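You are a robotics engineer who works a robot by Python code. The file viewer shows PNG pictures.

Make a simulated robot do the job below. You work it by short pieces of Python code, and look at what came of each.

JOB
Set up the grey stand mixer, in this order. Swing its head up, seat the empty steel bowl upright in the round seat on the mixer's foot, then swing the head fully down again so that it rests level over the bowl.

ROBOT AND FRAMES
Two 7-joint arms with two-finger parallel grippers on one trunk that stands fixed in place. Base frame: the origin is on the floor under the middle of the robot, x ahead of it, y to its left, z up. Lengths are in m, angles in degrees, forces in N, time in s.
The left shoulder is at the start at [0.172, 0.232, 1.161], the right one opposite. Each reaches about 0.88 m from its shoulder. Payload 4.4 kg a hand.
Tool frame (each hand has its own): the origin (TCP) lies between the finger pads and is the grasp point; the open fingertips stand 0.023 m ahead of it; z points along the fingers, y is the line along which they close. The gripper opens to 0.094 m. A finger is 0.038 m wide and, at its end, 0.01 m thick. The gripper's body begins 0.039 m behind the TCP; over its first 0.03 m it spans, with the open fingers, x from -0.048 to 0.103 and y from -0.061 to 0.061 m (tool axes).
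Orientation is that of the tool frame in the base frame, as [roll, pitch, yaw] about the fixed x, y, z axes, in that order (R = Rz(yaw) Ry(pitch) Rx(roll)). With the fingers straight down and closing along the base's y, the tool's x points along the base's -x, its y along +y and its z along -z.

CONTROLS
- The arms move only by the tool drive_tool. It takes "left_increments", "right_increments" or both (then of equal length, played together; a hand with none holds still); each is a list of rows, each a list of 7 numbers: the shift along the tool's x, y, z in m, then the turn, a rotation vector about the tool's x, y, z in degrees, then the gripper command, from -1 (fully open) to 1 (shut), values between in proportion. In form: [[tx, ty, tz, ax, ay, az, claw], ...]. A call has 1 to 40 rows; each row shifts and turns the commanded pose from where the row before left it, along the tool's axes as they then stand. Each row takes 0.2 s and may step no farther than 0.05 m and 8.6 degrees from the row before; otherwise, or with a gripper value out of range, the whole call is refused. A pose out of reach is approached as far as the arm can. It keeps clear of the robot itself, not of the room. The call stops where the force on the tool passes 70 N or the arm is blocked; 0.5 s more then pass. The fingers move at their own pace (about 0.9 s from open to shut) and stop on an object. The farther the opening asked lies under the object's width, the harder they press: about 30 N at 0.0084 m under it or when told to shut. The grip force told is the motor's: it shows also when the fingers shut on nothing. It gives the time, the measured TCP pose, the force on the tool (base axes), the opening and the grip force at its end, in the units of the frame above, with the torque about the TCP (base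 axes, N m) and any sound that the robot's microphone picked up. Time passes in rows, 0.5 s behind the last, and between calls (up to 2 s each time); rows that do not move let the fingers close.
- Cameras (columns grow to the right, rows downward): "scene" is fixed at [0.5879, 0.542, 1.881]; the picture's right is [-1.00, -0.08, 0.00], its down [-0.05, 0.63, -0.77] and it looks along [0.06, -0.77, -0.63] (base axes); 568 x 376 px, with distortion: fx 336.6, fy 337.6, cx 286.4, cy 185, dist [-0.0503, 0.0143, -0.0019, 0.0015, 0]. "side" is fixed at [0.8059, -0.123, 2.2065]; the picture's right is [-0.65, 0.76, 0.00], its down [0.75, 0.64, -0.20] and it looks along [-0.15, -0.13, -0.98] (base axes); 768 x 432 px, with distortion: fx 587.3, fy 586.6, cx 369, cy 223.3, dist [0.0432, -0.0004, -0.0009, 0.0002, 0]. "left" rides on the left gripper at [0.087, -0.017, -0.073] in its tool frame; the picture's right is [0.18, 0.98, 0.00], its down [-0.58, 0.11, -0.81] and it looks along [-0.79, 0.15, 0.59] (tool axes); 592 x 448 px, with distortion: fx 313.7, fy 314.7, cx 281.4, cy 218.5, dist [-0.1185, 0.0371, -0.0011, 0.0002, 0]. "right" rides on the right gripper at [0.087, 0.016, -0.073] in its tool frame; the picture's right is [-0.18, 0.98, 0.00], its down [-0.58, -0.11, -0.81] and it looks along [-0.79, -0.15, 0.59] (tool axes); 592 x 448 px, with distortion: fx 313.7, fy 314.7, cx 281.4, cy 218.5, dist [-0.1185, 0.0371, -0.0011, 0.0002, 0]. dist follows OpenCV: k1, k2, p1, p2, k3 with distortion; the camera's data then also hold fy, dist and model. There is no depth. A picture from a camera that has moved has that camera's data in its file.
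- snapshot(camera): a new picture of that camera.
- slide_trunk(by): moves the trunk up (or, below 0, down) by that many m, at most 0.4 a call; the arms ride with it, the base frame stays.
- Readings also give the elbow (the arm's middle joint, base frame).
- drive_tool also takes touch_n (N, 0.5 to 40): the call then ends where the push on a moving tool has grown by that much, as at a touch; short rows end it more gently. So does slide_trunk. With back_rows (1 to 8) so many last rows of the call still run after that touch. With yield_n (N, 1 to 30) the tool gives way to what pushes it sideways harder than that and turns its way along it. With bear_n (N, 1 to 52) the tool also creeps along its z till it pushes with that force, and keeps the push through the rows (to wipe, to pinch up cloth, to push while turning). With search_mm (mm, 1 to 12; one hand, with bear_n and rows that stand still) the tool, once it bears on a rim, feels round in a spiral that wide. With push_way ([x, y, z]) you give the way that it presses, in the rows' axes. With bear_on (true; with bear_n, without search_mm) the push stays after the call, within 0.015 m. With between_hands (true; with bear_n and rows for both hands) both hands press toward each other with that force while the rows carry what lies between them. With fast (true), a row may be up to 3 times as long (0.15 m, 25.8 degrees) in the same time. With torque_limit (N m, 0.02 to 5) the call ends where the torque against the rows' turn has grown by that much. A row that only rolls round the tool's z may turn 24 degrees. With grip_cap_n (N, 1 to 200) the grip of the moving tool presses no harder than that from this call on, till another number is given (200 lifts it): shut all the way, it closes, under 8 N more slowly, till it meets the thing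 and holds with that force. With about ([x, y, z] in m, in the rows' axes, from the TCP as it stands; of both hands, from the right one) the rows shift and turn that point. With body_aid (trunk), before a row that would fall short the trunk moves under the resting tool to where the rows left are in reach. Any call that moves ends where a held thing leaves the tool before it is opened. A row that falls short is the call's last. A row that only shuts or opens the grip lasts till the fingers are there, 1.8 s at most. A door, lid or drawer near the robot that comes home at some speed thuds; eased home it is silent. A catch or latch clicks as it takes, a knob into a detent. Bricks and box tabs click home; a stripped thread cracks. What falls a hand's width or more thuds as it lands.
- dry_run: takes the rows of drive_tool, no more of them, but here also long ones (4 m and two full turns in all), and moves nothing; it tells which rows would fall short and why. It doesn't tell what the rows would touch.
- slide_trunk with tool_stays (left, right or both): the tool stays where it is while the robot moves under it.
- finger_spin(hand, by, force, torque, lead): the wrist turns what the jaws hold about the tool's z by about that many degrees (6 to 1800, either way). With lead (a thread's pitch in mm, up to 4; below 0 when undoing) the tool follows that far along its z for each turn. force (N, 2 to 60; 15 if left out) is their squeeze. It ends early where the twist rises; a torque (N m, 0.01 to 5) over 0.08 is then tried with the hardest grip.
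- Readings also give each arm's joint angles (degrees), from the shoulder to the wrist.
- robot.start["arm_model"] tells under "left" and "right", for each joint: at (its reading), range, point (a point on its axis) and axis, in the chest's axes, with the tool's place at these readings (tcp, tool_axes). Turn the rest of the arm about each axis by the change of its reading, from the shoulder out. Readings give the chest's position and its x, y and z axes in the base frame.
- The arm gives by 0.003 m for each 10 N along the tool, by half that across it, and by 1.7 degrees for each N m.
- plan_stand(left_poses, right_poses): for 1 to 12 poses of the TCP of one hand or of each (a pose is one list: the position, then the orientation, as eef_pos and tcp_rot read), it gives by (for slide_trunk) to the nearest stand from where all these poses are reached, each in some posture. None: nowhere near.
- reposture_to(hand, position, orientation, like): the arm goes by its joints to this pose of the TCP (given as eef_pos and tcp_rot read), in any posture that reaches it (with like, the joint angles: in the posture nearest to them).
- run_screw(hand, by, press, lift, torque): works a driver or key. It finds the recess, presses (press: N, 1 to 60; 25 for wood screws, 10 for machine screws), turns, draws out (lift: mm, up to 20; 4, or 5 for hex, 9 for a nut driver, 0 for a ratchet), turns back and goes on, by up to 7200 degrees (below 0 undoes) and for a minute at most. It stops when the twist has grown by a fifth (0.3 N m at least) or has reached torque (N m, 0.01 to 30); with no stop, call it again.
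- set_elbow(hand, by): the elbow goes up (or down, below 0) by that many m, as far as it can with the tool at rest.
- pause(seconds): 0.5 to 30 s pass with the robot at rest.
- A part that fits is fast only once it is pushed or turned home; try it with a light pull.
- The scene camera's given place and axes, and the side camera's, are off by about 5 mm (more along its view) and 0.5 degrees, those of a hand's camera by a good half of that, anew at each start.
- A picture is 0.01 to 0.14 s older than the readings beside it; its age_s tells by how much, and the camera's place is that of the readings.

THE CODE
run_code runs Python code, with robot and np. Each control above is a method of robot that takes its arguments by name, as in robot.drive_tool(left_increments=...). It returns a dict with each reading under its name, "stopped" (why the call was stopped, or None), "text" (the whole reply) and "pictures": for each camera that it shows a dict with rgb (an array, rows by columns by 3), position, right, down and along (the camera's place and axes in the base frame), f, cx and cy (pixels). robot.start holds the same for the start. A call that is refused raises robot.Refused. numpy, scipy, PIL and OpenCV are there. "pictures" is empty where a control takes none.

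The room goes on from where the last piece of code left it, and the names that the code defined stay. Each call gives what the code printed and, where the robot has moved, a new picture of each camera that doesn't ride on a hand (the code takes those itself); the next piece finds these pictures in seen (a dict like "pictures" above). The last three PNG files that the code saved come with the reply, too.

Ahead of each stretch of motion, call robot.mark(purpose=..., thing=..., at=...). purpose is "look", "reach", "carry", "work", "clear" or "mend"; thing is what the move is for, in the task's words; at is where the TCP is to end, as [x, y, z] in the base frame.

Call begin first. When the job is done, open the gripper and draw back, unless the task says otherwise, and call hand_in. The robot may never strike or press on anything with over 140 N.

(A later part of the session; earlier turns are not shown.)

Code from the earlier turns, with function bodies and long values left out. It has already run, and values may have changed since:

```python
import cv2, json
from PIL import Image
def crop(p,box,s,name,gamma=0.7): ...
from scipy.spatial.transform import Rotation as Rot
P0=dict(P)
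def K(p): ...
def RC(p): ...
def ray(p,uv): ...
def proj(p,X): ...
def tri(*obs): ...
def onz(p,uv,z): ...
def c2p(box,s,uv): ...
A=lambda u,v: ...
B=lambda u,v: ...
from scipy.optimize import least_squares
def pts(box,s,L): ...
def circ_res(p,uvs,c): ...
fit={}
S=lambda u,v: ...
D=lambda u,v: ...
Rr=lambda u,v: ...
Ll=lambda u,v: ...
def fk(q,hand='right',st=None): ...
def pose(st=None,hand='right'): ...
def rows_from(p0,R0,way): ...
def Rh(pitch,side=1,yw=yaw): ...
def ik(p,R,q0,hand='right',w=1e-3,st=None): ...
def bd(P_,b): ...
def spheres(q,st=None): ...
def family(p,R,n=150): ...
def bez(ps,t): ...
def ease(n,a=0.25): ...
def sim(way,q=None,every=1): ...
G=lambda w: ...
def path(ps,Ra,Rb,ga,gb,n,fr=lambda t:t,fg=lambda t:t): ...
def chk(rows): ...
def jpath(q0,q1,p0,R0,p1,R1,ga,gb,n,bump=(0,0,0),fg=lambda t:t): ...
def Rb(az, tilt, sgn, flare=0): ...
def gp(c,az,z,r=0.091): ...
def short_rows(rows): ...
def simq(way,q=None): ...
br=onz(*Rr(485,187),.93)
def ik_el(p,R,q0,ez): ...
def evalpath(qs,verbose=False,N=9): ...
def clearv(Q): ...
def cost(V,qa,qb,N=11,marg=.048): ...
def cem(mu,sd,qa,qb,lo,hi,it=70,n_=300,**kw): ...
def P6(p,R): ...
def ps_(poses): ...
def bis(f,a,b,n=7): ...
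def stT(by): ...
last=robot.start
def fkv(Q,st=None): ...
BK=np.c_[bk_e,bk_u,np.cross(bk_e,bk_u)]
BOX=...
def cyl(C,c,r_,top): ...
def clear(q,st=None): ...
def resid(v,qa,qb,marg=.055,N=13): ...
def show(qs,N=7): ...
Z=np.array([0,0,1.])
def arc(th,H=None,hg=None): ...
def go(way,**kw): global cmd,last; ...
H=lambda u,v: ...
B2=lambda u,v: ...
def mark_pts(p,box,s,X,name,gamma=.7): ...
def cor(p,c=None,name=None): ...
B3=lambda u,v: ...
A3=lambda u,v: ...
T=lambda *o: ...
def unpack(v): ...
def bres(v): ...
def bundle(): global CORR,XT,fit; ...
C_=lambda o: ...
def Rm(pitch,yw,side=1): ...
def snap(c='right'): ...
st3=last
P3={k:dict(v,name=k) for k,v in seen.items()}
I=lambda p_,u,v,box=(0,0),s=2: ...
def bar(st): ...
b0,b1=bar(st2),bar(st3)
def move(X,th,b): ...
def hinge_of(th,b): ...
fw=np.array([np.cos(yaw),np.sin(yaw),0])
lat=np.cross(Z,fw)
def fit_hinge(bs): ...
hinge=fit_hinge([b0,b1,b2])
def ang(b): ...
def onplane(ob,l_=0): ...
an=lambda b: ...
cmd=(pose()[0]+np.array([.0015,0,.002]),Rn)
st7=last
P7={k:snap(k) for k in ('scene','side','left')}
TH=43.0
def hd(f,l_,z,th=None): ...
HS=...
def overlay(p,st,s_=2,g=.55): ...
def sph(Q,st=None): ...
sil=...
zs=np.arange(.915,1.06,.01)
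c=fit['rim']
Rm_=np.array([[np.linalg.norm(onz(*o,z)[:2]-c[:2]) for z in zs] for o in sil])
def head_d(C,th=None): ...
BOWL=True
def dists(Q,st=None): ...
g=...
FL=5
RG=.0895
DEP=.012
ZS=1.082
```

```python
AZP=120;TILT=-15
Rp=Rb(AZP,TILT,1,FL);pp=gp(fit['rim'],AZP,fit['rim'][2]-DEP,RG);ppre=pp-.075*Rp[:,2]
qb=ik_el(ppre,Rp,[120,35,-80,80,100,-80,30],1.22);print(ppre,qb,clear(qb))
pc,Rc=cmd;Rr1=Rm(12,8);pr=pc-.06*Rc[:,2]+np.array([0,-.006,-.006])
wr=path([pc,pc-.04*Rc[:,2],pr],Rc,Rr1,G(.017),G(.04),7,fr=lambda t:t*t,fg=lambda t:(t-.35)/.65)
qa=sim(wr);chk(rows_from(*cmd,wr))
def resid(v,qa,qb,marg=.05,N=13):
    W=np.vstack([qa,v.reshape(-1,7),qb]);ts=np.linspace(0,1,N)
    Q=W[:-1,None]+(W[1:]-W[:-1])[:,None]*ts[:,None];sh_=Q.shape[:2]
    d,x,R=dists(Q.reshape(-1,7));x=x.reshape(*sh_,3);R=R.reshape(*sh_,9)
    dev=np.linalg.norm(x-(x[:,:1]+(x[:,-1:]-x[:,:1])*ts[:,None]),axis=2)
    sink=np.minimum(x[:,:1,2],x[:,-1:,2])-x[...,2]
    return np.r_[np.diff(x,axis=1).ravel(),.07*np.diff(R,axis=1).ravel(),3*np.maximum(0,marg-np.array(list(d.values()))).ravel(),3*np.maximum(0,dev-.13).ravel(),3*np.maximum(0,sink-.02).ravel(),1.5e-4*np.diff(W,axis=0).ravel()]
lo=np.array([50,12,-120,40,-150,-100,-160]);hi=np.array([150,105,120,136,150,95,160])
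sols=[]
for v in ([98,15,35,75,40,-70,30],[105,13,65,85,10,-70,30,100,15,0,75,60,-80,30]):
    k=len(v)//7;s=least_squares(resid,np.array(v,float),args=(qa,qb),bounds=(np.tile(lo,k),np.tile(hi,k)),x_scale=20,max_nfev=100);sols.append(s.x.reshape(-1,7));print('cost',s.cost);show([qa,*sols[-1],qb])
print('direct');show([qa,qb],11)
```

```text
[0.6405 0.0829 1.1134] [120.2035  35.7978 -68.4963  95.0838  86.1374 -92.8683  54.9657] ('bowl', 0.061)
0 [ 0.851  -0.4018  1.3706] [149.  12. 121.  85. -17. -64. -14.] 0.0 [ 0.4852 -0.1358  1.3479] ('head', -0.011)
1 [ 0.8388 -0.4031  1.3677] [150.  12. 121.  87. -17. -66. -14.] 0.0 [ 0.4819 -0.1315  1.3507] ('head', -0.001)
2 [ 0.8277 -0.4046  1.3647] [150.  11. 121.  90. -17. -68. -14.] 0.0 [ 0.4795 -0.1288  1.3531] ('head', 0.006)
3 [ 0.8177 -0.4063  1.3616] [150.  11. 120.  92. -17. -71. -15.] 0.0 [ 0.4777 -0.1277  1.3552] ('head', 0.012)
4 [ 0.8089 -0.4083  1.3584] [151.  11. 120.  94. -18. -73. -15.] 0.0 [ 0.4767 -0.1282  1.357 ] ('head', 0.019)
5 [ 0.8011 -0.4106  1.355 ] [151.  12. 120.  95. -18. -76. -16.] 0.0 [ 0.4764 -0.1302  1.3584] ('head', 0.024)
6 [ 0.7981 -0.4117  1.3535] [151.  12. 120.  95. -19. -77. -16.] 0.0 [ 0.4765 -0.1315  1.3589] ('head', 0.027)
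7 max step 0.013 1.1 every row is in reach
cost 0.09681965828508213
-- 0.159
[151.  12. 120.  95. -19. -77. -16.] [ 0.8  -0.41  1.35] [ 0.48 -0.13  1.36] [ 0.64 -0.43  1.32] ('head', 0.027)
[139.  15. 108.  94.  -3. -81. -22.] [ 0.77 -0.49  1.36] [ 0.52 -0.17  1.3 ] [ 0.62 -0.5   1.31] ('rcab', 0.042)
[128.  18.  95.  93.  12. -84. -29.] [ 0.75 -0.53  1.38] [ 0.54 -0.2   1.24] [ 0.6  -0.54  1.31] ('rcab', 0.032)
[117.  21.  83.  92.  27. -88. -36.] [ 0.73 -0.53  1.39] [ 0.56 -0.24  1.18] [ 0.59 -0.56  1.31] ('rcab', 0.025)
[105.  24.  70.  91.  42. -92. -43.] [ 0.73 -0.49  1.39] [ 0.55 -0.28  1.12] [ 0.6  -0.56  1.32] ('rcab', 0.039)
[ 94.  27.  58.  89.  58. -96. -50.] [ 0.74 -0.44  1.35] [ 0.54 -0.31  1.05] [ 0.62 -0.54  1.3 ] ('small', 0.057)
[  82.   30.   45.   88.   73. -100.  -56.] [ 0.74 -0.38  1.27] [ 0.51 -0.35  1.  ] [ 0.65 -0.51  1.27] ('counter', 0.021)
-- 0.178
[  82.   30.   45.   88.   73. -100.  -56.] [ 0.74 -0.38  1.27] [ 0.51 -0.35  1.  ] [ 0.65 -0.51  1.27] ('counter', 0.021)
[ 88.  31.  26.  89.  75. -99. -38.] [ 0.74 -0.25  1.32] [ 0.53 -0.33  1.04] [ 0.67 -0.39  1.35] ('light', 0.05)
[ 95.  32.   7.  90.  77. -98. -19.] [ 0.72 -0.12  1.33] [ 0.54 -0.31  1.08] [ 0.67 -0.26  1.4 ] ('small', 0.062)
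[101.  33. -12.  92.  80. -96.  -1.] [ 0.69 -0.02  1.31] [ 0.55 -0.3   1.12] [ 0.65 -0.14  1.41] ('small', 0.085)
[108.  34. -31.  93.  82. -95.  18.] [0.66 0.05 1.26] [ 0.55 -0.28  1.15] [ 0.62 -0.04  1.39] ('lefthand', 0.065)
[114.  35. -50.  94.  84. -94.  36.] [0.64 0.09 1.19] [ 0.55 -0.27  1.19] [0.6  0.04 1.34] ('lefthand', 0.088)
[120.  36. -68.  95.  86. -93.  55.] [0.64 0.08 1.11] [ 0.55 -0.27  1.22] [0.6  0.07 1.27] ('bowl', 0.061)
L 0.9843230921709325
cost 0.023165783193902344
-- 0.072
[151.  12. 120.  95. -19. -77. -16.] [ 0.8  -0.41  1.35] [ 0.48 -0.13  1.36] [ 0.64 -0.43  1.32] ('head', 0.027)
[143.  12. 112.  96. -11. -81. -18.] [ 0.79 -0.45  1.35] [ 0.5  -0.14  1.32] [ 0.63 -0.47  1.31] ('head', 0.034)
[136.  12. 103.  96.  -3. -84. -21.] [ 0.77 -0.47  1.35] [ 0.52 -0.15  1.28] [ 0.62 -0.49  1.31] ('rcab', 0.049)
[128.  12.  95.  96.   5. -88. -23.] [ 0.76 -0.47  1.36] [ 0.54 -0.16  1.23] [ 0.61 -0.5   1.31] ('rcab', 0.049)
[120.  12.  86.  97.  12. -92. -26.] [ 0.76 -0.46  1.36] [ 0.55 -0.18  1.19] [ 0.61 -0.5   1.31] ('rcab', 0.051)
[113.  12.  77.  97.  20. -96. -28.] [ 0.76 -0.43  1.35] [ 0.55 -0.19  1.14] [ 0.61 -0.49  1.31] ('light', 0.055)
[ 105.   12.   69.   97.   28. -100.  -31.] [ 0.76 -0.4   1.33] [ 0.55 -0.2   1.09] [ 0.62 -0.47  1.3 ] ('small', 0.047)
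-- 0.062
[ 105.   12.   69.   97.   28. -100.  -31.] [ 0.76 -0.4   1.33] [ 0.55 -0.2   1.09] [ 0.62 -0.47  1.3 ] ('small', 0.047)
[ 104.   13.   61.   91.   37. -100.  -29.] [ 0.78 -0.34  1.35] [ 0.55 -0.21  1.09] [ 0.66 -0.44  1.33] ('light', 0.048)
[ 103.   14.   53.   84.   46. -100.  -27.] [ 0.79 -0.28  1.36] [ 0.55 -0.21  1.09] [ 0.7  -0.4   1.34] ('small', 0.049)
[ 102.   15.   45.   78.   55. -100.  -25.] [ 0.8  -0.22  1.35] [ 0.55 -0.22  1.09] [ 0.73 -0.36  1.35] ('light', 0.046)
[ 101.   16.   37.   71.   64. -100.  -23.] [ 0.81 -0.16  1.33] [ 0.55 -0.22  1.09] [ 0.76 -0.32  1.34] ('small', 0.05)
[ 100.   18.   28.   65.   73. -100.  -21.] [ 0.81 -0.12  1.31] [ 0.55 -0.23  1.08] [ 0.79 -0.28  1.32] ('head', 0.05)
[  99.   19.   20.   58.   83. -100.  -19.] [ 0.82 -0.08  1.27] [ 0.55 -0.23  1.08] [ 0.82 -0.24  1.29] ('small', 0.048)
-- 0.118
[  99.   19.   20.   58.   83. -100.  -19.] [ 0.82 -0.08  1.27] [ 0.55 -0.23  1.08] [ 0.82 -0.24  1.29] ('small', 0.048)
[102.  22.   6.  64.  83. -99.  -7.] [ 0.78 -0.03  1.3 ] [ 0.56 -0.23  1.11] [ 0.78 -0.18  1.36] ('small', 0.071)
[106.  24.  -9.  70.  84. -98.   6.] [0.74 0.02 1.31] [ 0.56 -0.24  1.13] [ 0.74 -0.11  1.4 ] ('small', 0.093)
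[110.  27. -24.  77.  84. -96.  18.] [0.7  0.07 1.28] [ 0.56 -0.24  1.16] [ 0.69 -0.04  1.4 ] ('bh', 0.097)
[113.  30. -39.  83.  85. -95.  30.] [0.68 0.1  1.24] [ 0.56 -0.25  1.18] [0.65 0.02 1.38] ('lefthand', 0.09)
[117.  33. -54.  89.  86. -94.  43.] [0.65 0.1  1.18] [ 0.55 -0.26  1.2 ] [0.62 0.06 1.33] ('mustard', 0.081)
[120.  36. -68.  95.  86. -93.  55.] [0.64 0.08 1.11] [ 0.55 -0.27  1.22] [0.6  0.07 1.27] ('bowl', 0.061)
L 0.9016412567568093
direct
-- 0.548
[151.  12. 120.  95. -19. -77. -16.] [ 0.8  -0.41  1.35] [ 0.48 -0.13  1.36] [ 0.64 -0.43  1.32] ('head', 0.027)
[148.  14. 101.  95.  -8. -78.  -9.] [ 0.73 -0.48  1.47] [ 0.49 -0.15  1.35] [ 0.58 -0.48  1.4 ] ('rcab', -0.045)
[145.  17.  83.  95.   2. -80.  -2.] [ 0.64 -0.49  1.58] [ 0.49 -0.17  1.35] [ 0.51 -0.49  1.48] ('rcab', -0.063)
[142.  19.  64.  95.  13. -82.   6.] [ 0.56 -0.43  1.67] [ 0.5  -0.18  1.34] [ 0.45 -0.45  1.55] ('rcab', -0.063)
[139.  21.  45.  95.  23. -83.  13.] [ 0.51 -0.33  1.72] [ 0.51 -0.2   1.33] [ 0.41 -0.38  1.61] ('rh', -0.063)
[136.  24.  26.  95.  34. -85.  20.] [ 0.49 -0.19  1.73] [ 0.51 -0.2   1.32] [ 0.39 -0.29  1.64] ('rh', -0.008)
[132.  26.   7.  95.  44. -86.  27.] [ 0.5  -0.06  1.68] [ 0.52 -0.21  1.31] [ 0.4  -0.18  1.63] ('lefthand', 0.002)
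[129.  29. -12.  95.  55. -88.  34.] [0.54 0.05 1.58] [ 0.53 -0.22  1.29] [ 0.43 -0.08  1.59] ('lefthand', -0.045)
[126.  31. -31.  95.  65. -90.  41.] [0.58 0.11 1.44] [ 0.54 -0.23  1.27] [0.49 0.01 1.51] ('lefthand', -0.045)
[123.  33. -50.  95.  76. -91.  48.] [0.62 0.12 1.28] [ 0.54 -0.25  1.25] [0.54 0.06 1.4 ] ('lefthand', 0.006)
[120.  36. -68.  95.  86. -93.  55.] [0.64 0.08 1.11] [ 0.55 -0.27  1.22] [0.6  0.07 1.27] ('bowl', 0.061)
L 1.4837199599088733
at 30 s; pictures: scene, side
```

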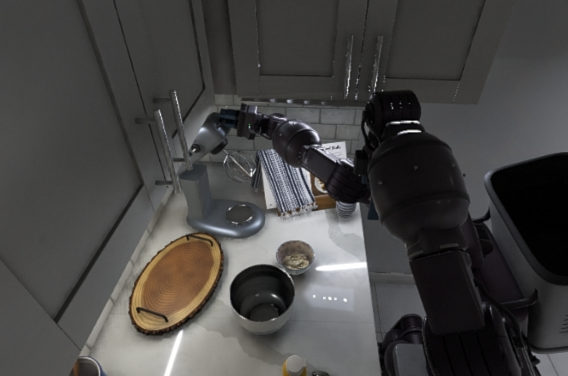

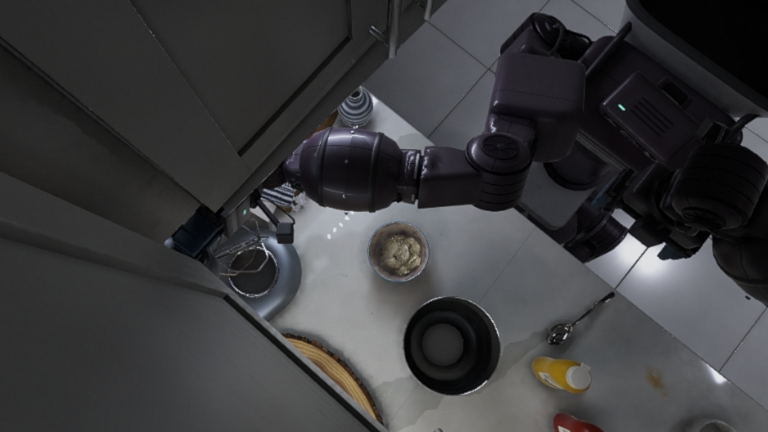

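```python
Rr1=Rm(11,14);pr=pc-.06*Rc[:,2]+np.array([0,-.008,-.005])
wr=path([pc,pc-.04*Rc[:,2],pr],Rc,Rr1,G(.017),G(.04),7,fr=lambda t:t*t,fg=lambda t:(t-.35)/.65)
chk(rows_from(*cmd,wr))
go(wr)
q=np.array(last['right_joint angles'])
for ez in (1.3,1.25,1.2,1.15,1.1,1.085):
    q=ik_el(pr,Rr1,q,ez);print(np.round(q),fk(q)[2][3],{k:round(v[0],3) for k,v in dists(q[None])[0].items() if v[0]<.07})
h8=snap();st8=last;crop(h8,(0,0,592,448),2,'a.png');crop(snap('side'),(150,170,330,340),6,'b.png');crop(snap('scene'),(150,70,350,250),5,'c.png')
```

```text
7 max step 0.013 2.9 every row is in reach
time: 31.5
right_eef_pos: [0.7978, -0.4129, 1.3543]
right_tcp_rot: [79.5, 5.0, 103.4]
right_force: [-0.6, -0.2, 0.1]
right_wrist_torque: [0.03, -0.04, -0.01]
right_grip_width: 0.0402
right_finger_force: 0.1
right_joint angles: [150.0, 14.2, 119.5, 92.9, -21.5, -82.5, -15.3]
right_elbow: [0.4809, -0.1472, 1.3569]
right joints allow a turn about the tool's z of: [210.0, -10.0]
trunk travel left (down, up): [-0.141, 0.247]
chest position: [0.1332, -0.0007, 1.1328]
chest axes: [[0.9195, -0.0001, -0.393], [0.0, 1.0, -0.0001], [0.393, 0.0001, 0.9195]]
[140.  10. 107.  93. -13. -86.  -3.] [ 0.5101 -0.134   1.3   ] {'rcab': np.float64(0.041), 'light': np.float64(0.034), 'head': np.float64(0.027)}
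[132.   8.  97.  93.  -5. -88.   7.] [ 0.5285 -0.1348  1.25  ] {'rcab': np.float64(0.041), 'light': np.float64(0.034), 'head': np.float64(0.027)}
[123.   8.  86.  93.   2. -88.  16.] [ 0.5423 -0.1462  1.2   ] {'rcab': np.float64(0.041), 'light': np.float64(0.034), 'head': np.float64(0.027)}
[115.   9.  75.  93.  10. -87.  26.] [ 0.551  -0.1688  1.15  ] {'rcab': np.float64(0.041), 'light': np.float64(0.034), 'head': np.float64(0.027)}
[105.  13.  63.  93.  19. -84.  37.] [ 0.5535 -0.2057  1.1   ] {'rcab': np.float64(0.041), 'light': np.float64(0.034), 'small': np.float64(0.055), 'head': np.float64(0.027)}
[102.  15.  60.  93.  21. -83.  41.] [ 0.5525 -0.2206  1.085 ] {'rcab': np.float64(0.041), 'light': np.float64(0.034), 'small': np.float64(0.042), 'head': np.float64(0.027)}
at 32 s; pictures: scene, side, a.png, b.png, c.png
```

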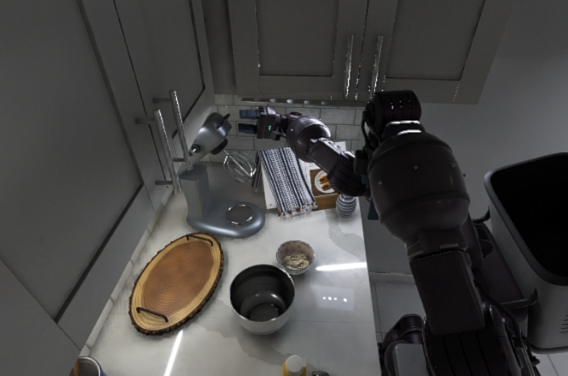

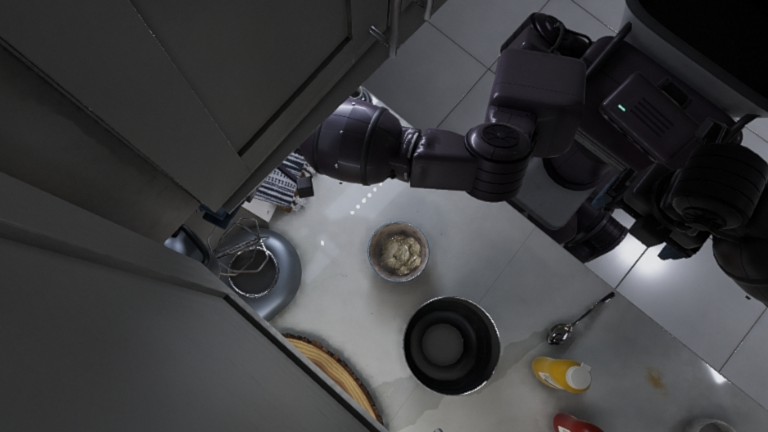

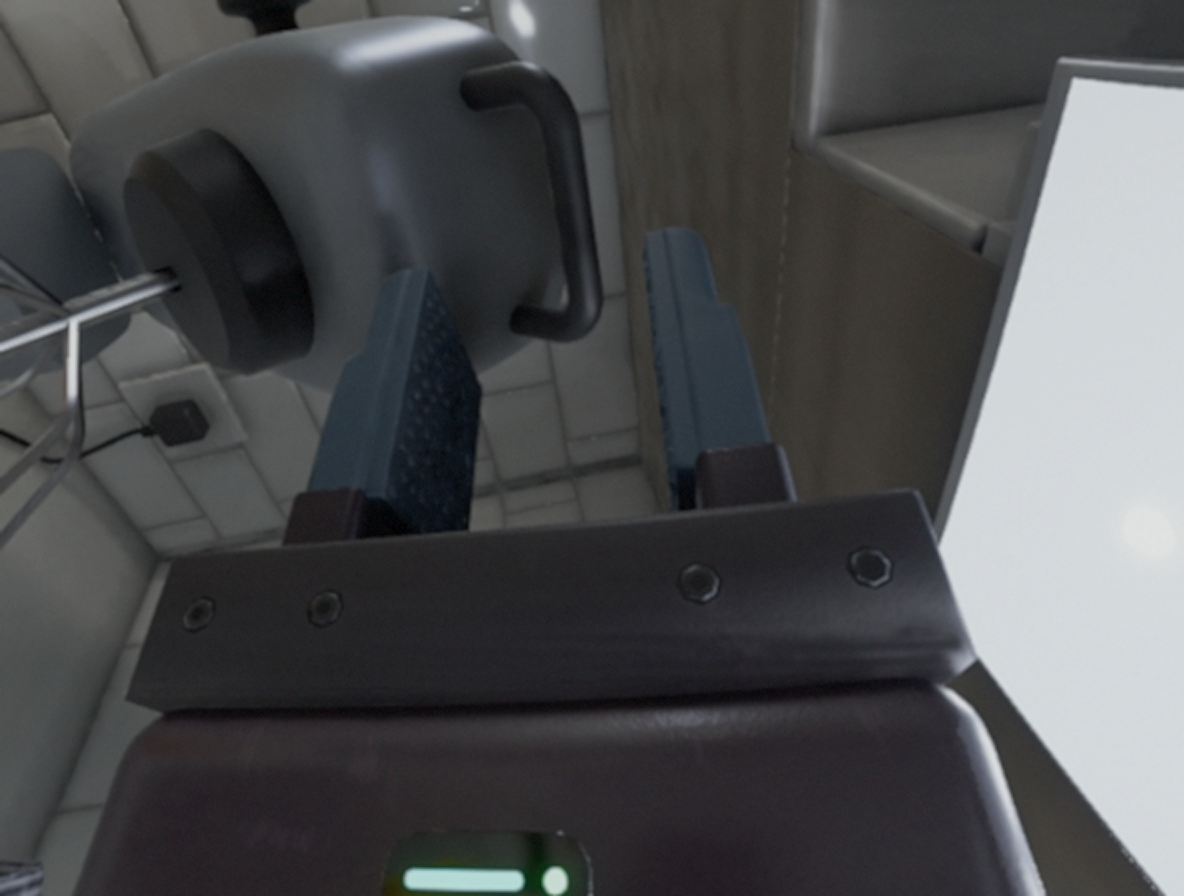

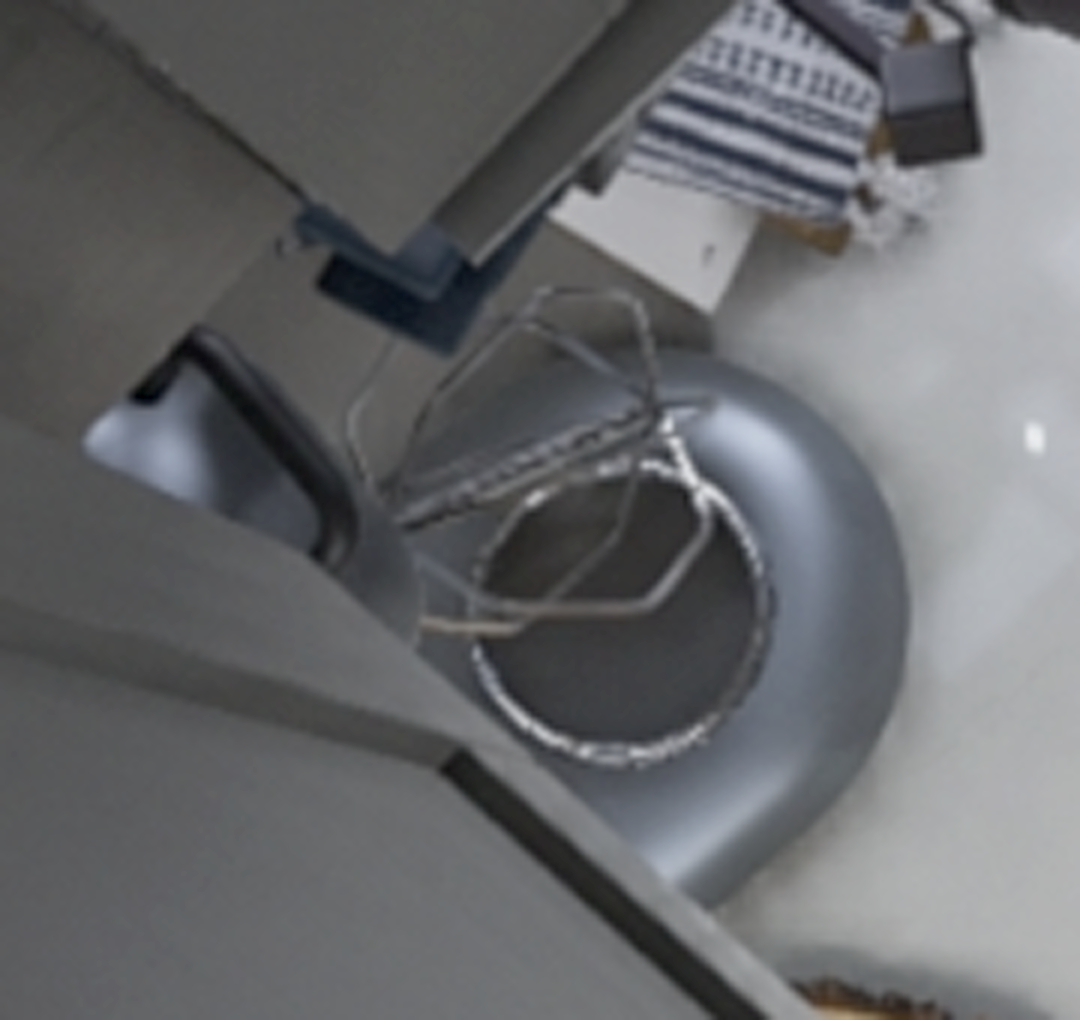

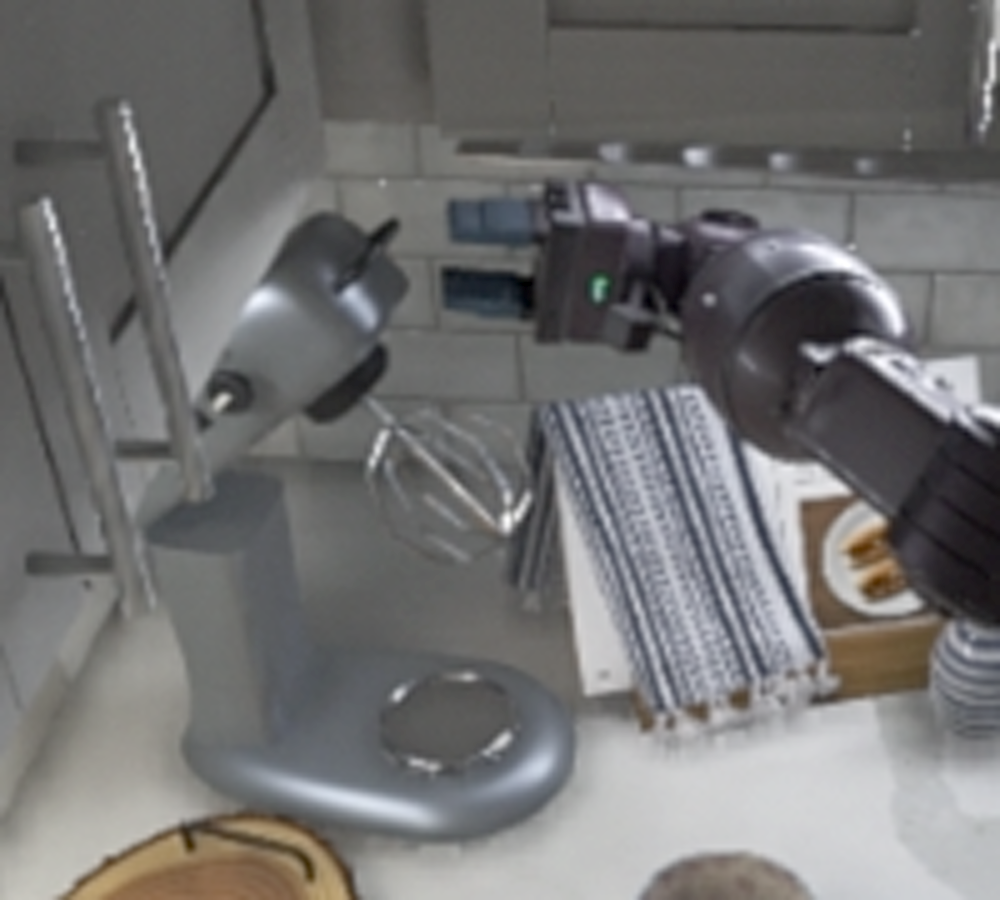

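```python
P8={k:snap(k) for k in ('scene','side','left')}
def rep(r_):
    global last
    last=r_;print('\n'.join(x for x in r_['text'].split('\n') if not x.startswith('left_')))
robot.mark(purpose='reach',thing="steel bowl",at=[float(x) for x in pp])
rep(robot.set_elbow(hand='right',by=-0.255))
qa=np.array(last['right_joint angles'])
lo=np.array([50,14,-120,40,-150,-92,-160])
s=least_squares(resid,np.array([99,19,20,60,70,-85,30],float),args=(qa,qb),bounds=(lo,hi),x_scale=20,max_nfev=100);qv=s.x;print(s.cost);show([qa,qv,qb],9)
```

```text
time: 32.0
right_eef_pos: [0.7963, -0.4124, 1.3556]
right_tcp_rot: [79.5, 5.0, 103.4]
right_force: [0.5, 0.2, -0.6]
right_wrist_torque: [-0.01, 0.02, -0.01]
right_grip_width: 0.0402
right_finger_force: 0.2
right_joint angles: [150.0, 14.2, 119.4, 92.8, -21.6, -82.5, -15.2]
right_elbow: [0.4809, -0.1472, 1.3569]
right hand out of reach, approached as far as the arm can: row 1
trunk travel left (down, up): [-0.141, 0.247]
chest position: [0.1332, -0.0008, 1.1328]
chest axes: [[0.9196, 0.0, -0.3929], [0.0, 1.0, 0.0], [0.3929, 0.0, 0.9196]]
0.11736881456934993
-- 0.158
[150.  14. 119.  93. -22. -82. -15.] [ 0.8  -0.41  1.35] [ 0.48 -0.15  1.36] [ 0.64 -0.45  1.32] ('head', 0.027)
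[141.  16. 110.  92. -10. -84.  -1.] [ 0.78 -0.48  1.36] [ 0.51 -0.17  1.32] [ 0.63 -0.5   1.31] ('head', 0.043)
[133.  18. 101.  91.   2. -85.  13.] [ 0.76 -0.52  1.37] [ 0.53 -0.2   1.27] [ 0.61 -0.53  1.31] ('rcab', 0.04)
[124.  20.  92.  90.  14. -86.  27.] [ 0.75 -0.54  1.38] [ 0.55 -0.22  1.22] [ 0.6  -0.55  1.31] ('rcab', 0.029)
[116.  22.  82.  89.  26. -87.  40.] [ 0.74 -0.53  1.39] [ 0.56 -0.25  1.18] [ 0.6  -0.56  1.31] ('rcab', 0.021)
[107.  24.  73.  89.  38. -88.  54.] [ 0.74 -0.51  1.39] [ 0.56 -0.27  1.13] [ 0.6  -0.56  1.31] ('rcab', 0.023)
[ 99.  26.  64.  88.  50. -90.  68.] [ 0.74 -0.48  1.37] [ 0.55 -0.3   1.08] [ 0.62 -0.55  1.31] ('rcab', 0.042)
[ 90.  28.  54.  87.  62. -91.  82.] [ 0.75 -0.43  1.33] [ 0.53 -0.33  1.04] [ 0.64 -0.54  1.29] ('small', 0.053)
[ 81.  30.  45.  86.  74. -92.  96.] [ 0.76 -0.39  1.28] [ 0.51 -0.35  0.99] [ 0.66 -0.52  1.26] ('counter', 0.018)
-- 0.184
[ 81.  30.  45.  86.  74. -92.  96.] [ 0.76 -0.39  1.28] [ 0.51 -0.35  0.99] [ 0.66 -0.52  1.26] ('counter', 0.018)
[ 86.  31.  31.  87.  76. -92.  91.] [ 0.76 -0.29  1.32] [ 0.52 -0.34  1.02] [ 0.68 -0.43  1.32] ('counter', 0.047)
[ 91.  32.  17.  88.  77. -92.  86.] [ 0.75 -0.18  1.34] [ 0.54 -0.33  1.05] [ 0.68 -0.33  1.37] ('light', 0.041)
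[ 96.  32.   2.  89.  79. -92.  81.] [ 0.72 -0.09  1.34] [ 0.55 -0.31  1.09] [ 0.67 -0.23  1.4 ] ('small', 0.066)
[101.  33. -12.  91.  80. -92.  76.] [ 0.7  -0.01  1.31] [ 0.55 -0.3   1.11] [ 0.66 -0.14  1.4 ] ('small', 0.083)
[106.  34. -26.  92.  82. -93.  70.] [0.67 0.04 1.28] [ 0.55 -0.29  1.14] [ 0.64 -0.06  1.39] ('lefthand', 0.079)
[111.  34. -40.  93.  83. -93.  65.] [0.65 0.08 1.23] [ 0.55 -0.28  1.17] [0.62 0.   1.36] ('lefthand', 0.075)
[115.  35. -54.  94.  85. -93.  60.] [0.64 0.09 1.17] [ 0.55 -0.27  1.19] [0.6  0.05 1.32] ('mustard', 0.078)
[120.  36. -68.  95.  86. -93.  55.] [0.64 0.08 1.11] [ 0.55 -0.27  1.22] [0.6  0.07 1.27] ('bowl', 0.061)
L 0.999485757107245
at 32 s; pictures: scene, side
```

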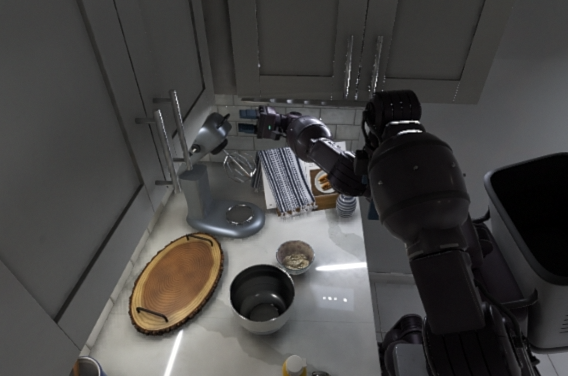

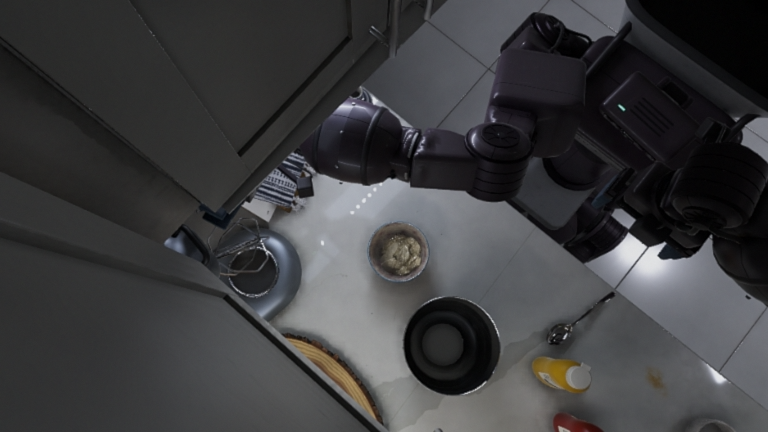

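```python
lo=np.array([50,16,-120,40,-150,-92,-160])
s=least_squares(resid,np.array([105,17,65,95,25,-88,20,99,19,20,60,70,-85,30],float),args=(qa,qb),bounds=(np.tile(lo,2),np.tile(hi,2)),x_scale=20,max_nfev=150);qv=s.x.reshape(2,7);print(s.cost);show([qa,*qv,qb],7)
```

```text
0.029887985789937375
-- 0.075
[150.  14. 119.  93. -22. -82. -15.] [ 0.8  -0.41  1.35] [ 0.48 -0.15  1.36] [ 0.64 -0.45  1.32] ('head', 0.027)
[142.  15. 111.  93. -11. -84. -19.] [ 0.79 -0.46  1.35] [ 0.51 -0.16  1.32] [ 0.64 -0.48  1.31] ('head', 0.032)
[134.  15. 103.  92.   0. -86. -24.] [ 0.78 -0.48  1.36] [ 0.53 -0.17  1.27] [ 0.63 -0.51  1.3 ] ('rcab', 0.047)
[126.  15.  95.  92.  11. -87. -28.] [ 0.77 -0.49  1.36] [ 0.54 -0.19  1.23] [ 0.62 -0.52  1.3 ] ('rcab', 0.048)
[119.  15.  87.  92.  22. -89. -32.] [ 0.76 -0.49  1.37] [ 0.55 -0.2   1.18] [ 0.62 -0.52  1.3 ] ('rcab', 0.05)
[111.  16.  79.  92.  33. -90. -37.] [ 0.76 -0.46  1.36] [ 0.56 -0.22  1.13] [ 0.63 -0.52  1.29] ('light', 0.055)
[103.  16.  70.  92.  44. -92. -41.] [ 0.76 -0.43  1.35] [ 0.55 -0.23  1.09] [ 0.64 -0.51  1.28] ('small', 0.042)
-- 0.063
[103.  16.  70.  92.  44. -92. -41.] [ 0.76 -0.43  1.35] [ 0.55 -0.23  1.09] [ 0.64 -0.51  1.28] ('small', 0.042)
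[102.  16.  61.  86.  52. -92. -37.] [ 0.78 -0.36  1.37] [ 0.55 -0.23  1.09] [ 0.68 -0.46  1.31] ('head', 0.044)
[102.  16.  52.  80.  60. -92. -33.] [ 0.79 -0.28  1.38] [ 0.55 -0.23  1.09] [ 0.71 -0.41  1.33] ('light', 0.037)
[101.  16.  43.  74.  68. -92. -29.] [ 0.8  -0.21  1.38] [ 0.55 -0.23  1.09] [ 0.75 -0.36  1.34] ('small', 0.048)
[101.  16.  34.  69.  75. -92. -26.] [ 0.81 -0.15  1.36] [ 0.55 -0.22  1.08] [ 0.78 -0.3   1.34] ('small', 0.049)
[100.  17.  25.  63.  83. -92. -22.] [ 0.81 -0.09  1.33] [ 0.55 -0.22  1.08] [ 0.8  -0.25  1.32] ('small', 0.05)
[100.  17.  16.  57.  91. -92. -18.] [ 0.81 -0.04  1.29] [ 0.55 -0.22  1.08] [ 0.82 -0.2   1.29] ('small', 0.048)
-- 0.111
[100.  17.  16.  57.  91. -92. -18.] [ 0.81 -0.04  1.29] [ 0.55 -0.22  1.08] [ 0.82 -0.2   1.29] ('small', 0.048)
[103.  20.   2.  64.  90. -92.  -6.] [0.77 0.01 1.31] [ 0.56 -0.22  1.11] [ 0.78 -0.14  1.36] ('small', 0.07)
[106.  23. -12.  70.  89. -92.   6.] [0.73 0.06 1.31] [ 0.56 -0.23  1.13] [ 0.73 -0.08  1.39] ('bh', 0.084)
[110.  26. -26.  76.  88. -92.  19.] [0.69 0.09 1.28] [ 0.56 -0.23  1.16] [ 0.69 -0.02  1.4 ] ('bh', 0.1)
[113.  29. -40.  82.  88. -93.  31.] [0.67 0.11 1.23] [ 0.56 -0.24  1.18] [0.65 0.03 1.37] ('lefthand', 0.092)
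[117.  33. -54.  89.  87. -93.  43.] [0.65 0.11 1.18] [ 0.55 -0.25  1.2 ] [0.62 0.06 1.33] ('mustard', 0.073)
[120.  36. -68.  95.  86. -93.  55.] [0.64 0.08 1.11] [ 0.55 -0.27  1.22] [0.6  0.07 1.27] ('bowl', 0.061)
L 0.9551268004403074
at 32 s; pictures: none, as the robot has not moved
```

```python
def repost(q,p_=None,R_=None):
    global cmd
    if p_ is None: p_,R_=fk(q)[:2]
    v=P6(p_,R_);rep(robot.reposture_to(hand='right',position=v[:3],orientation=v[3:],like=[float(x) for x in q]));cmd=(p_,R_) if not last['stopped'] else pose()
    return (not last['stopped']) and np.abs(np.array(last['right_joint angles'])-q).max()<6
try: ok=repost(qv[0]);print(ok)
except robot.Refused as ex: print('refused',ex)
```

```text
time: 34.5
right_eef_pos: [0.7633, -0.4284, 1.3448]
right_tcp_rot: [18.9, 64.1, 52.9]
right_force: [0.1, 0.1, -0.2]
right_wrist_torque: [0.02, 0.01, 0.0]
right_grip_width: 0.0402
right_finger_force: 0.0
right_joint angles: [141.8, 18.7, 116.4, 91.3, -4.3, -108.0, -83.1]
right_elbow: [0.5105, -0.1867, 1.3192]
trunk travel left (down, up): [-0.141, 0.247]
chest position: [0.1325, 0.0002, 1.1334]
chest axes: [[0.9185, 0.0, -0.3953], [0.0, 1.0, 0.0001], [0.3953, -0.0001, 0.9185]]
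False
at 35 s; pictures: scene, side
```

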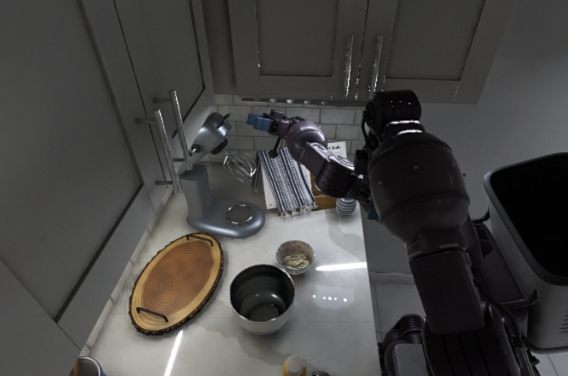

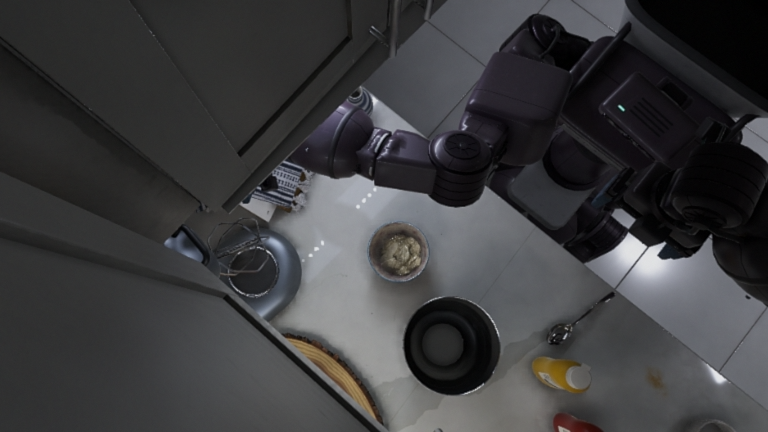

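```python
q=np.array(last['right_joint angles'])
for ez in (1.3,1.25,1.2,1.15,1.1):
    q=ik_el(*cmd,q,ez);print(np.round(q),fk(q)[2][3],{k:round(v[0],3) for k,v in dists(q[None])[0].items() if v[0]<.07})
rep(robot.set_elbow(hand='right',by=-0.22))
```

```text
[ 139.   17.  113.   91.    0. -108.  -79.] [ 0.5205 -0.181   1.3   ] {'head': np.float64(0.055), 'whisk': np.float64(0.054)}
[ 131.   15.  103.   92.   12. -107.  -69.] [ 0.5374 -0.176   1.25  ] {'head': np.float64(0.055), 'whisk': np.float64(0.054)}
[ 123.   13.   94.   92.   22. -104.  -60.] [ 0.5486 -0.1809  1.2   ] {'head': np.float64(0.055), 'whisk': np.float64(0.054)}
[ 114.   13.   84.   92.   32. -100.  -51.] [ 0.5544 -0.1956  1.15  ] {'head': np.float64(0.055), 'whisk': np.float64(0.054)}
[106.  15.  74.  91.  42. -94. -43.] [ 0.5538 -0.2215  1.1   ] {'small': np.float64(0.054), 'head': np.float64(0.055), 'whisk': np.float64(0.054)}
time: 35.4
right_eef_pos: [0.7616, -0.4293, 1.3462]
right_tcp_rot: [19.0, 64.2, 53.2]
right_force: [-1.3, -0.6, -0.4]
right_wrist_torque: [0.04, -0.03, 0.01]
right_grip_width: 0.0402
right_finger_force: 0.2
right_joint angles: [135.9, 16.1, 109.0, 91.5, 4.5, -108.0, -75.1]
right_elbow: [0.5306, -0.1786, 1.2791]
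right hand out of reach, approached as far as the arm can: row 1
trunk travel left (down, up): [-0.141, 0.247]
chest position: [0.1327, 0.0003, 1.1335]
chest axes: [[0.9178, 0.0, -0.397], [0.0, 1.0, 0.0], [0.397, 0.0, 0.9178]]
at 35 s; pictures: scene, side
```

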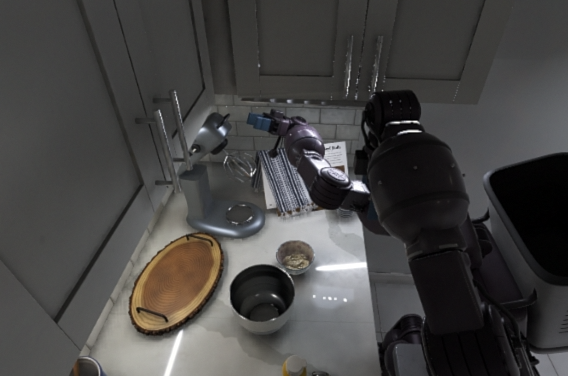

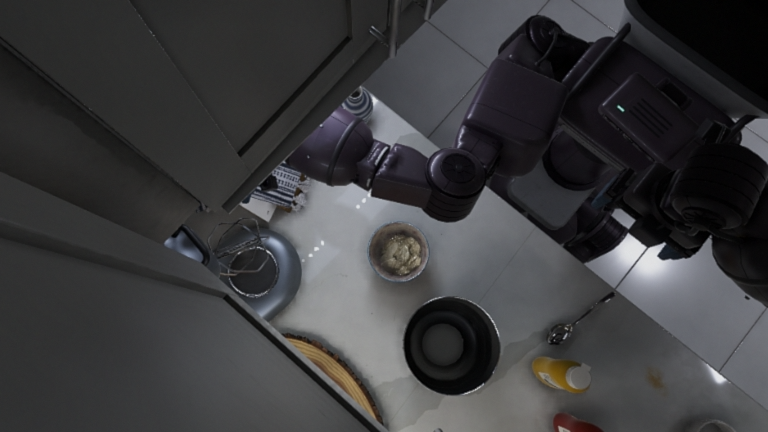

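```python
cmd=pose();pc,Rc=cmd
R2=Rot.from_euler('z',-18,degrees=True).as_matrix()@Rc
wrist=pc-.162*Rc[:,2]+np.array([0.0,-.058,0.0]);p2=wrist+.162*R2[:,2];print(p2)
for R2 in (Rc,):
    p2=wrist+.162*R2[:,2]
    w1=path([pc,p2],Rc,R2,G(.04),G(.04),5);q=sim(w1,every=4);chk(rows_from(*cmd,w1))
    for ez in (1.25,1.2,1.15,1.12):
        q=ik_el(p2,R2,q,ez);print(np.round(q),fk(q)[2][3],{k:round(v[0],3) for k,v in dists(q[None])[0].items() if v[0]<.07})
def wpath(ws,Ra,Rb_,ga,gb,n,fr=lambda t:t,fg=lambda t:t):
    return [(p_+.162*R_[:,2],R_,g_) for p_,R_,g_ in path(ws,Ra,Rb_,ga,gb,n,fr,fg)]
print(np.degrees(Rot.from_matrix(R2.T@Rp).magnitude()))
w2=wpath([wrist,(.70,-.36,1.36),(.78,-.1,1.42),(.66,.07,1.38),ppre-.162*Rp[:,2]],R2,Rp,G(.04),G(.035),28)
sim(w2,q,2)
```

```text
[ 0.7799 -0.5297  1.3462]
0 [ 0.7616 -0.4371  1.3462] [ 136.   17.  109.   90.    4. -108.  -75.] 0.0 [ 0.5289 -0.1861  1.2817] ('head', 0.056)
4 [ 0.7616 -0.4873  1.3462] [ 134.   25.  109.   83.    4. -109.  -74.] 0.0 [ 0.5328 -0.2351  1.2798] ('head', 0.07)
5 max step 0.014 0.0 every row is in reach
[ 129.   23.  103.   84.   12. -108.  -69.] [ 0.5423 -0.2335  1.25  ] {'head': np.float64(0.07)}
[ 120.   22.   93.   84.   24. -105.  -59.] [ 0.5528 -0.239   1.2   ] {'head': np.float64(0.07)}
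[ 112.   22.   83.   84.   35. -100.  -51.] [ 0.5562 -0.2544  1.15  ] {'head': np.float64(0.07)}
[107.  23.  77.  84.  42. -96. -46.] [ 0.5546 -0.2691  1.12  ] {'head': np.float64(0.07)}
100.16676982542697
0 [ 0.7649 -0.4787  1.3468] [107.  22.  76.  84.  41. -96. -46.] 0.0 [ 0.5549 -0.2639  1.1191] ('head', 0.063)
2 [ 0.7778 -0.4444  1.3488] [107.  19.  73.  86.  38. -96. -45.] 0.0 [ 0.5557 -0.2439  1.1157] ('head', 0.041)
4 [ 0.7978 -0.3871  1.3504] [107.  15.  68.  87.  32. -94. -43.] 0.0 [ 0.5546 -0.2124  1.1108] ('head', 0.028)
6 [ 0.8203 -0.3106  1.3492] [107.   9.  61.  88.  23. -93. -40.] 0.0 [ 0.5498 -0.174   1.1063] ('head', 0.024)
8 [ 0.8362 -0.2338  1.3434] [108.   4.  54.  87.  14. -92. -36.] 0.0 [ 0.5419 -0.139   1.1038] ('head', 0.052)
10 [ 0.8431 -0.1613  1.3327] [109.  -1.  48.  85.   6. -92. -32.] 0.0 [ 0.532  -0.108   1.1027] ('small', 0.068)
12 [ 0.8399 -0.095   1.3169] [109.  -5.  43.  83.  -2. -94. -28.] 0.0 [ 0.5204 -0.0802  1.1012] ('small', 0.079)
14 [ 0.8266 -0.0366  1.2961] [109.  -9.  39.  81.  -8. -98. -24.] 0.0 [ 0.5071 -0.0547  1.0976] ('bowl', 0.076)
16 [0.8037 0.0123 1.2704] [ 109.  -13.   34.   80.  -14. -103.  -20.] 0.0 [ 0.4916 -0.0312  1.0898] ('bowl', 0.077)
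18 [0.7722 0.0502 1.2399] [ 107.  -17.   31.   81.  -20. -109.  -18.] 0.0 [ 0.4737 -0.0099  1.0762] ('bowl', 0.083)
20 [0.7343 0.0758 1.2051] [ 105.  -23.   29.   83.  -27. -115.  -19.] 0.002 [0.4488 0.0138 1.0589] ('counter', 0.081)
22 [0.6939 0.0879 1.1675] [  98.  -23.   20.   83.  -25. -115.  -14.] 0.046 [0.4424 0.0073 1.0255] ('counter', 0.052)
24 [0.6631 0.088  1.1374] [  92.  -23.   13.   84.  -23. -115.  -12.] 0.0784 [ 0.4326 -0.0004  0.9923] ('counter', 0.02)
26 [0.645  0.0843 1.1183] [  87.  -23.    9.   87.  -23. -115.  -12.] 0.097 [ 0.4233 -0.0065  0.9686] ('counter', -0.003)
27 [0.6405 0.0829 1.1134] [  85.  -23.    8.   87.  -23. -115.  -12.] 0.1016 [ 0.4204 -0.0082  0.9622] ('counter', -0.01)
at 35 s; pictures: scene, side
```

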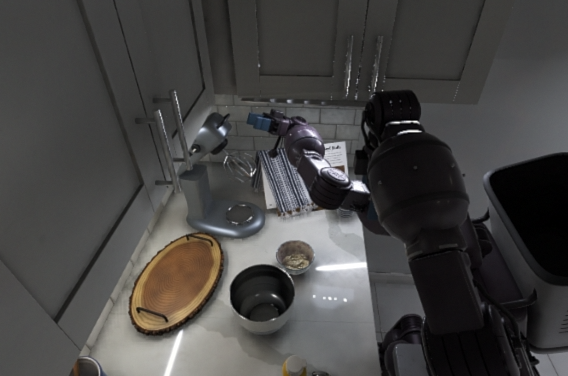

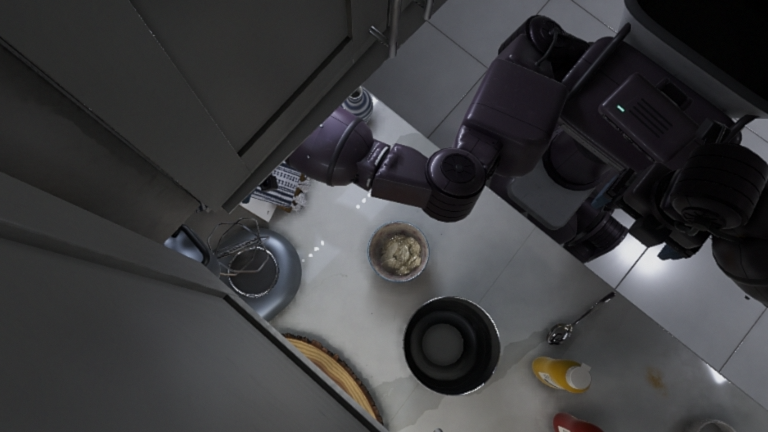

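```python
qa=np.array(last['right_joint angles'])
lo=np.array([50,22.5,-120,40,-150,-98,-160])
s=least_squares(resid,np.array([105,23,65,90,25,-88,-30,99,23,15,60,70,-85,0],float),args=(qa,qb),bounds=(np.tile(lo,2),np.tile(hi,2)),x_scale=20,max_nfev=150);qv=s.x.reshape(2,7);print(s.cost);show([qa,*qv,qb],7)
```

```text
0.010057119050874828
-- 0.084
[ 136.   16.  109.   92.    4. -108.  -75.] [ 0.76 -0.43  1.35] [ 0.53 -0.18  1.28] [ 0.64 -0.51  1.28] ('whisk', 0.055)
[ 128.   18.   99.   90.   15. -106.  -67.] [ 0.75 -0.46  1.36] [ 0.54 -0.2   1.24] [ 0.63 -0.54  1.29] ('light', 0.061)
[ 121.   20.   89.   88.   26. -105.  -59.] [ 0.74 -0.47  1.37] [ 0.55 -0.23  1.2 ] [ 0.62 -0.55  1.3 ] ('rcab', 0.055)
[ 113.   22.   79.   86.   37. -103.  -51.] [ 0.74 -0.47  1.38] [ 0.56 -0.25  1.16] [ 0.62 -0.56  1.31] ('light', 0.05)
[ 105.   24.   70.   84.   48. -101.  -44.] [ 0.75 -0.45  1.37] [ 0.55 -0.28  1.12] [ 0.63 -0.55  1.31] ('light', 0.051)
[  98.   26.   60.   82.   59. -100.  -36.] [ 0.76 -0.42  1.35] [ 0.55 -0.3   1.07] [ 0.65 -0.54  1.3 ] ('head', 0.059)
[ 90.  28.  50.  80.  70. -98. -28.] [ 0.77 -0.38  1.31] [ 0.53 -0.32  1.03] [ 0.68 -0.51  1.28] ('small', 0.049)
-- 0.045
[ 90.  28.  50.  80.  70. -98. -28.] [ 0.77 -0.38  1.31] [ 0.53 -0.32  1.03] [ 0.68 -0.51  1.28] ('small', 0.049)
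[ 89.  29.  41.  83.  70. -98. -21.] [ 0.77 -0.34  1.32] [ 0.53 -0.33  1.04] [ 0.68 -0.47  1.31] ('small', 0.051)
[ 89.  31.  32.  86.  70. -98. -14.] [ 0.76 -0.29  1.32] [ 0.53 -0.33  1.04] [ 0.68 -0.42  1.34] ('small', 0.052)
[ 88.  32.  23.  89.  70. -98.  -7.] [ 0.76 -0.24  1.31] [ 0.53 -0.33  1.04] [ 0.68 -0.37  1.35] ('light', 0.05)
[ 88.  33.  14.  91.  70. -98.  -0.] [ 0.75 -0.19  1.29] [ 0.53 -0.34  1.04] [ 0.68 -0.32  1.35] ('counter', 0.055)
[ 87.  34.   5.  94.  70. -98.   7.] [ 0.74 -0.15  1.26] [ 0.53 -0.34  1.04] [ 0.67 -0.27  1.34] ('counter', 0.057)
[ 87.  36.  -4.  97.  70. -98.  13.] [ 0.73 -0.11  1.22] [ 0.53 -0.35  1.04] [ 0.67 -0.22  1.32] ('vase', 0.049)
-- 0.063
[ 87.  36.  -4.  97.  70. -98.  13.] [ 0.73 -0.11  1.22] [ 0.53 -0.35  1.04] [ 0.67 -0.22  1.32] ('vase', 0.049)
[ 92.  36. -15.  97.  73. -97.  20.] [ 0.71 -0.05  1.22] [ 0.54 -0.33  1.07] [ 0.66 -0.15  1.33] ('small', 0.061)
[ 98.  36. -26.  96.  76. -96.  27.] [0.69 0.01 1.21] [ 0.55 -0.32  1.1 ] [ 0.65 -0.08  1.33] ('small', 0.073)
[104.  36. -36.  96.  78. -95.  34.] [0.67 0.04 1.19] [ 0.55 -0.3   1.13] [ 0.63 -0.03  1.33] ('small', 0.092)
[109.  36. -47.  96.  81. -95.  41.] [0.66 0.07 1.16] [ 0.55 -0.29  1.16] [0.62 0.02 1.31] ('mustard', 0.095)
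[115.  36. -58.  95.  84. -94.  48.] [0.64 0.08 1.14] [ 0.55 -0.28  1.19] [0.6  0.05 1.29] ('mustard', 0.069)
[120.  36. -68.  95.  86. -93.  55.] [0.64 0.08 1.11] [ 0.55 -0.27  1.22] [0.6  0.07 1.27] ('bowl', 0.059)
L 0.7538601714659918
at 35 s; pictures: none, as the robot has not moved
```

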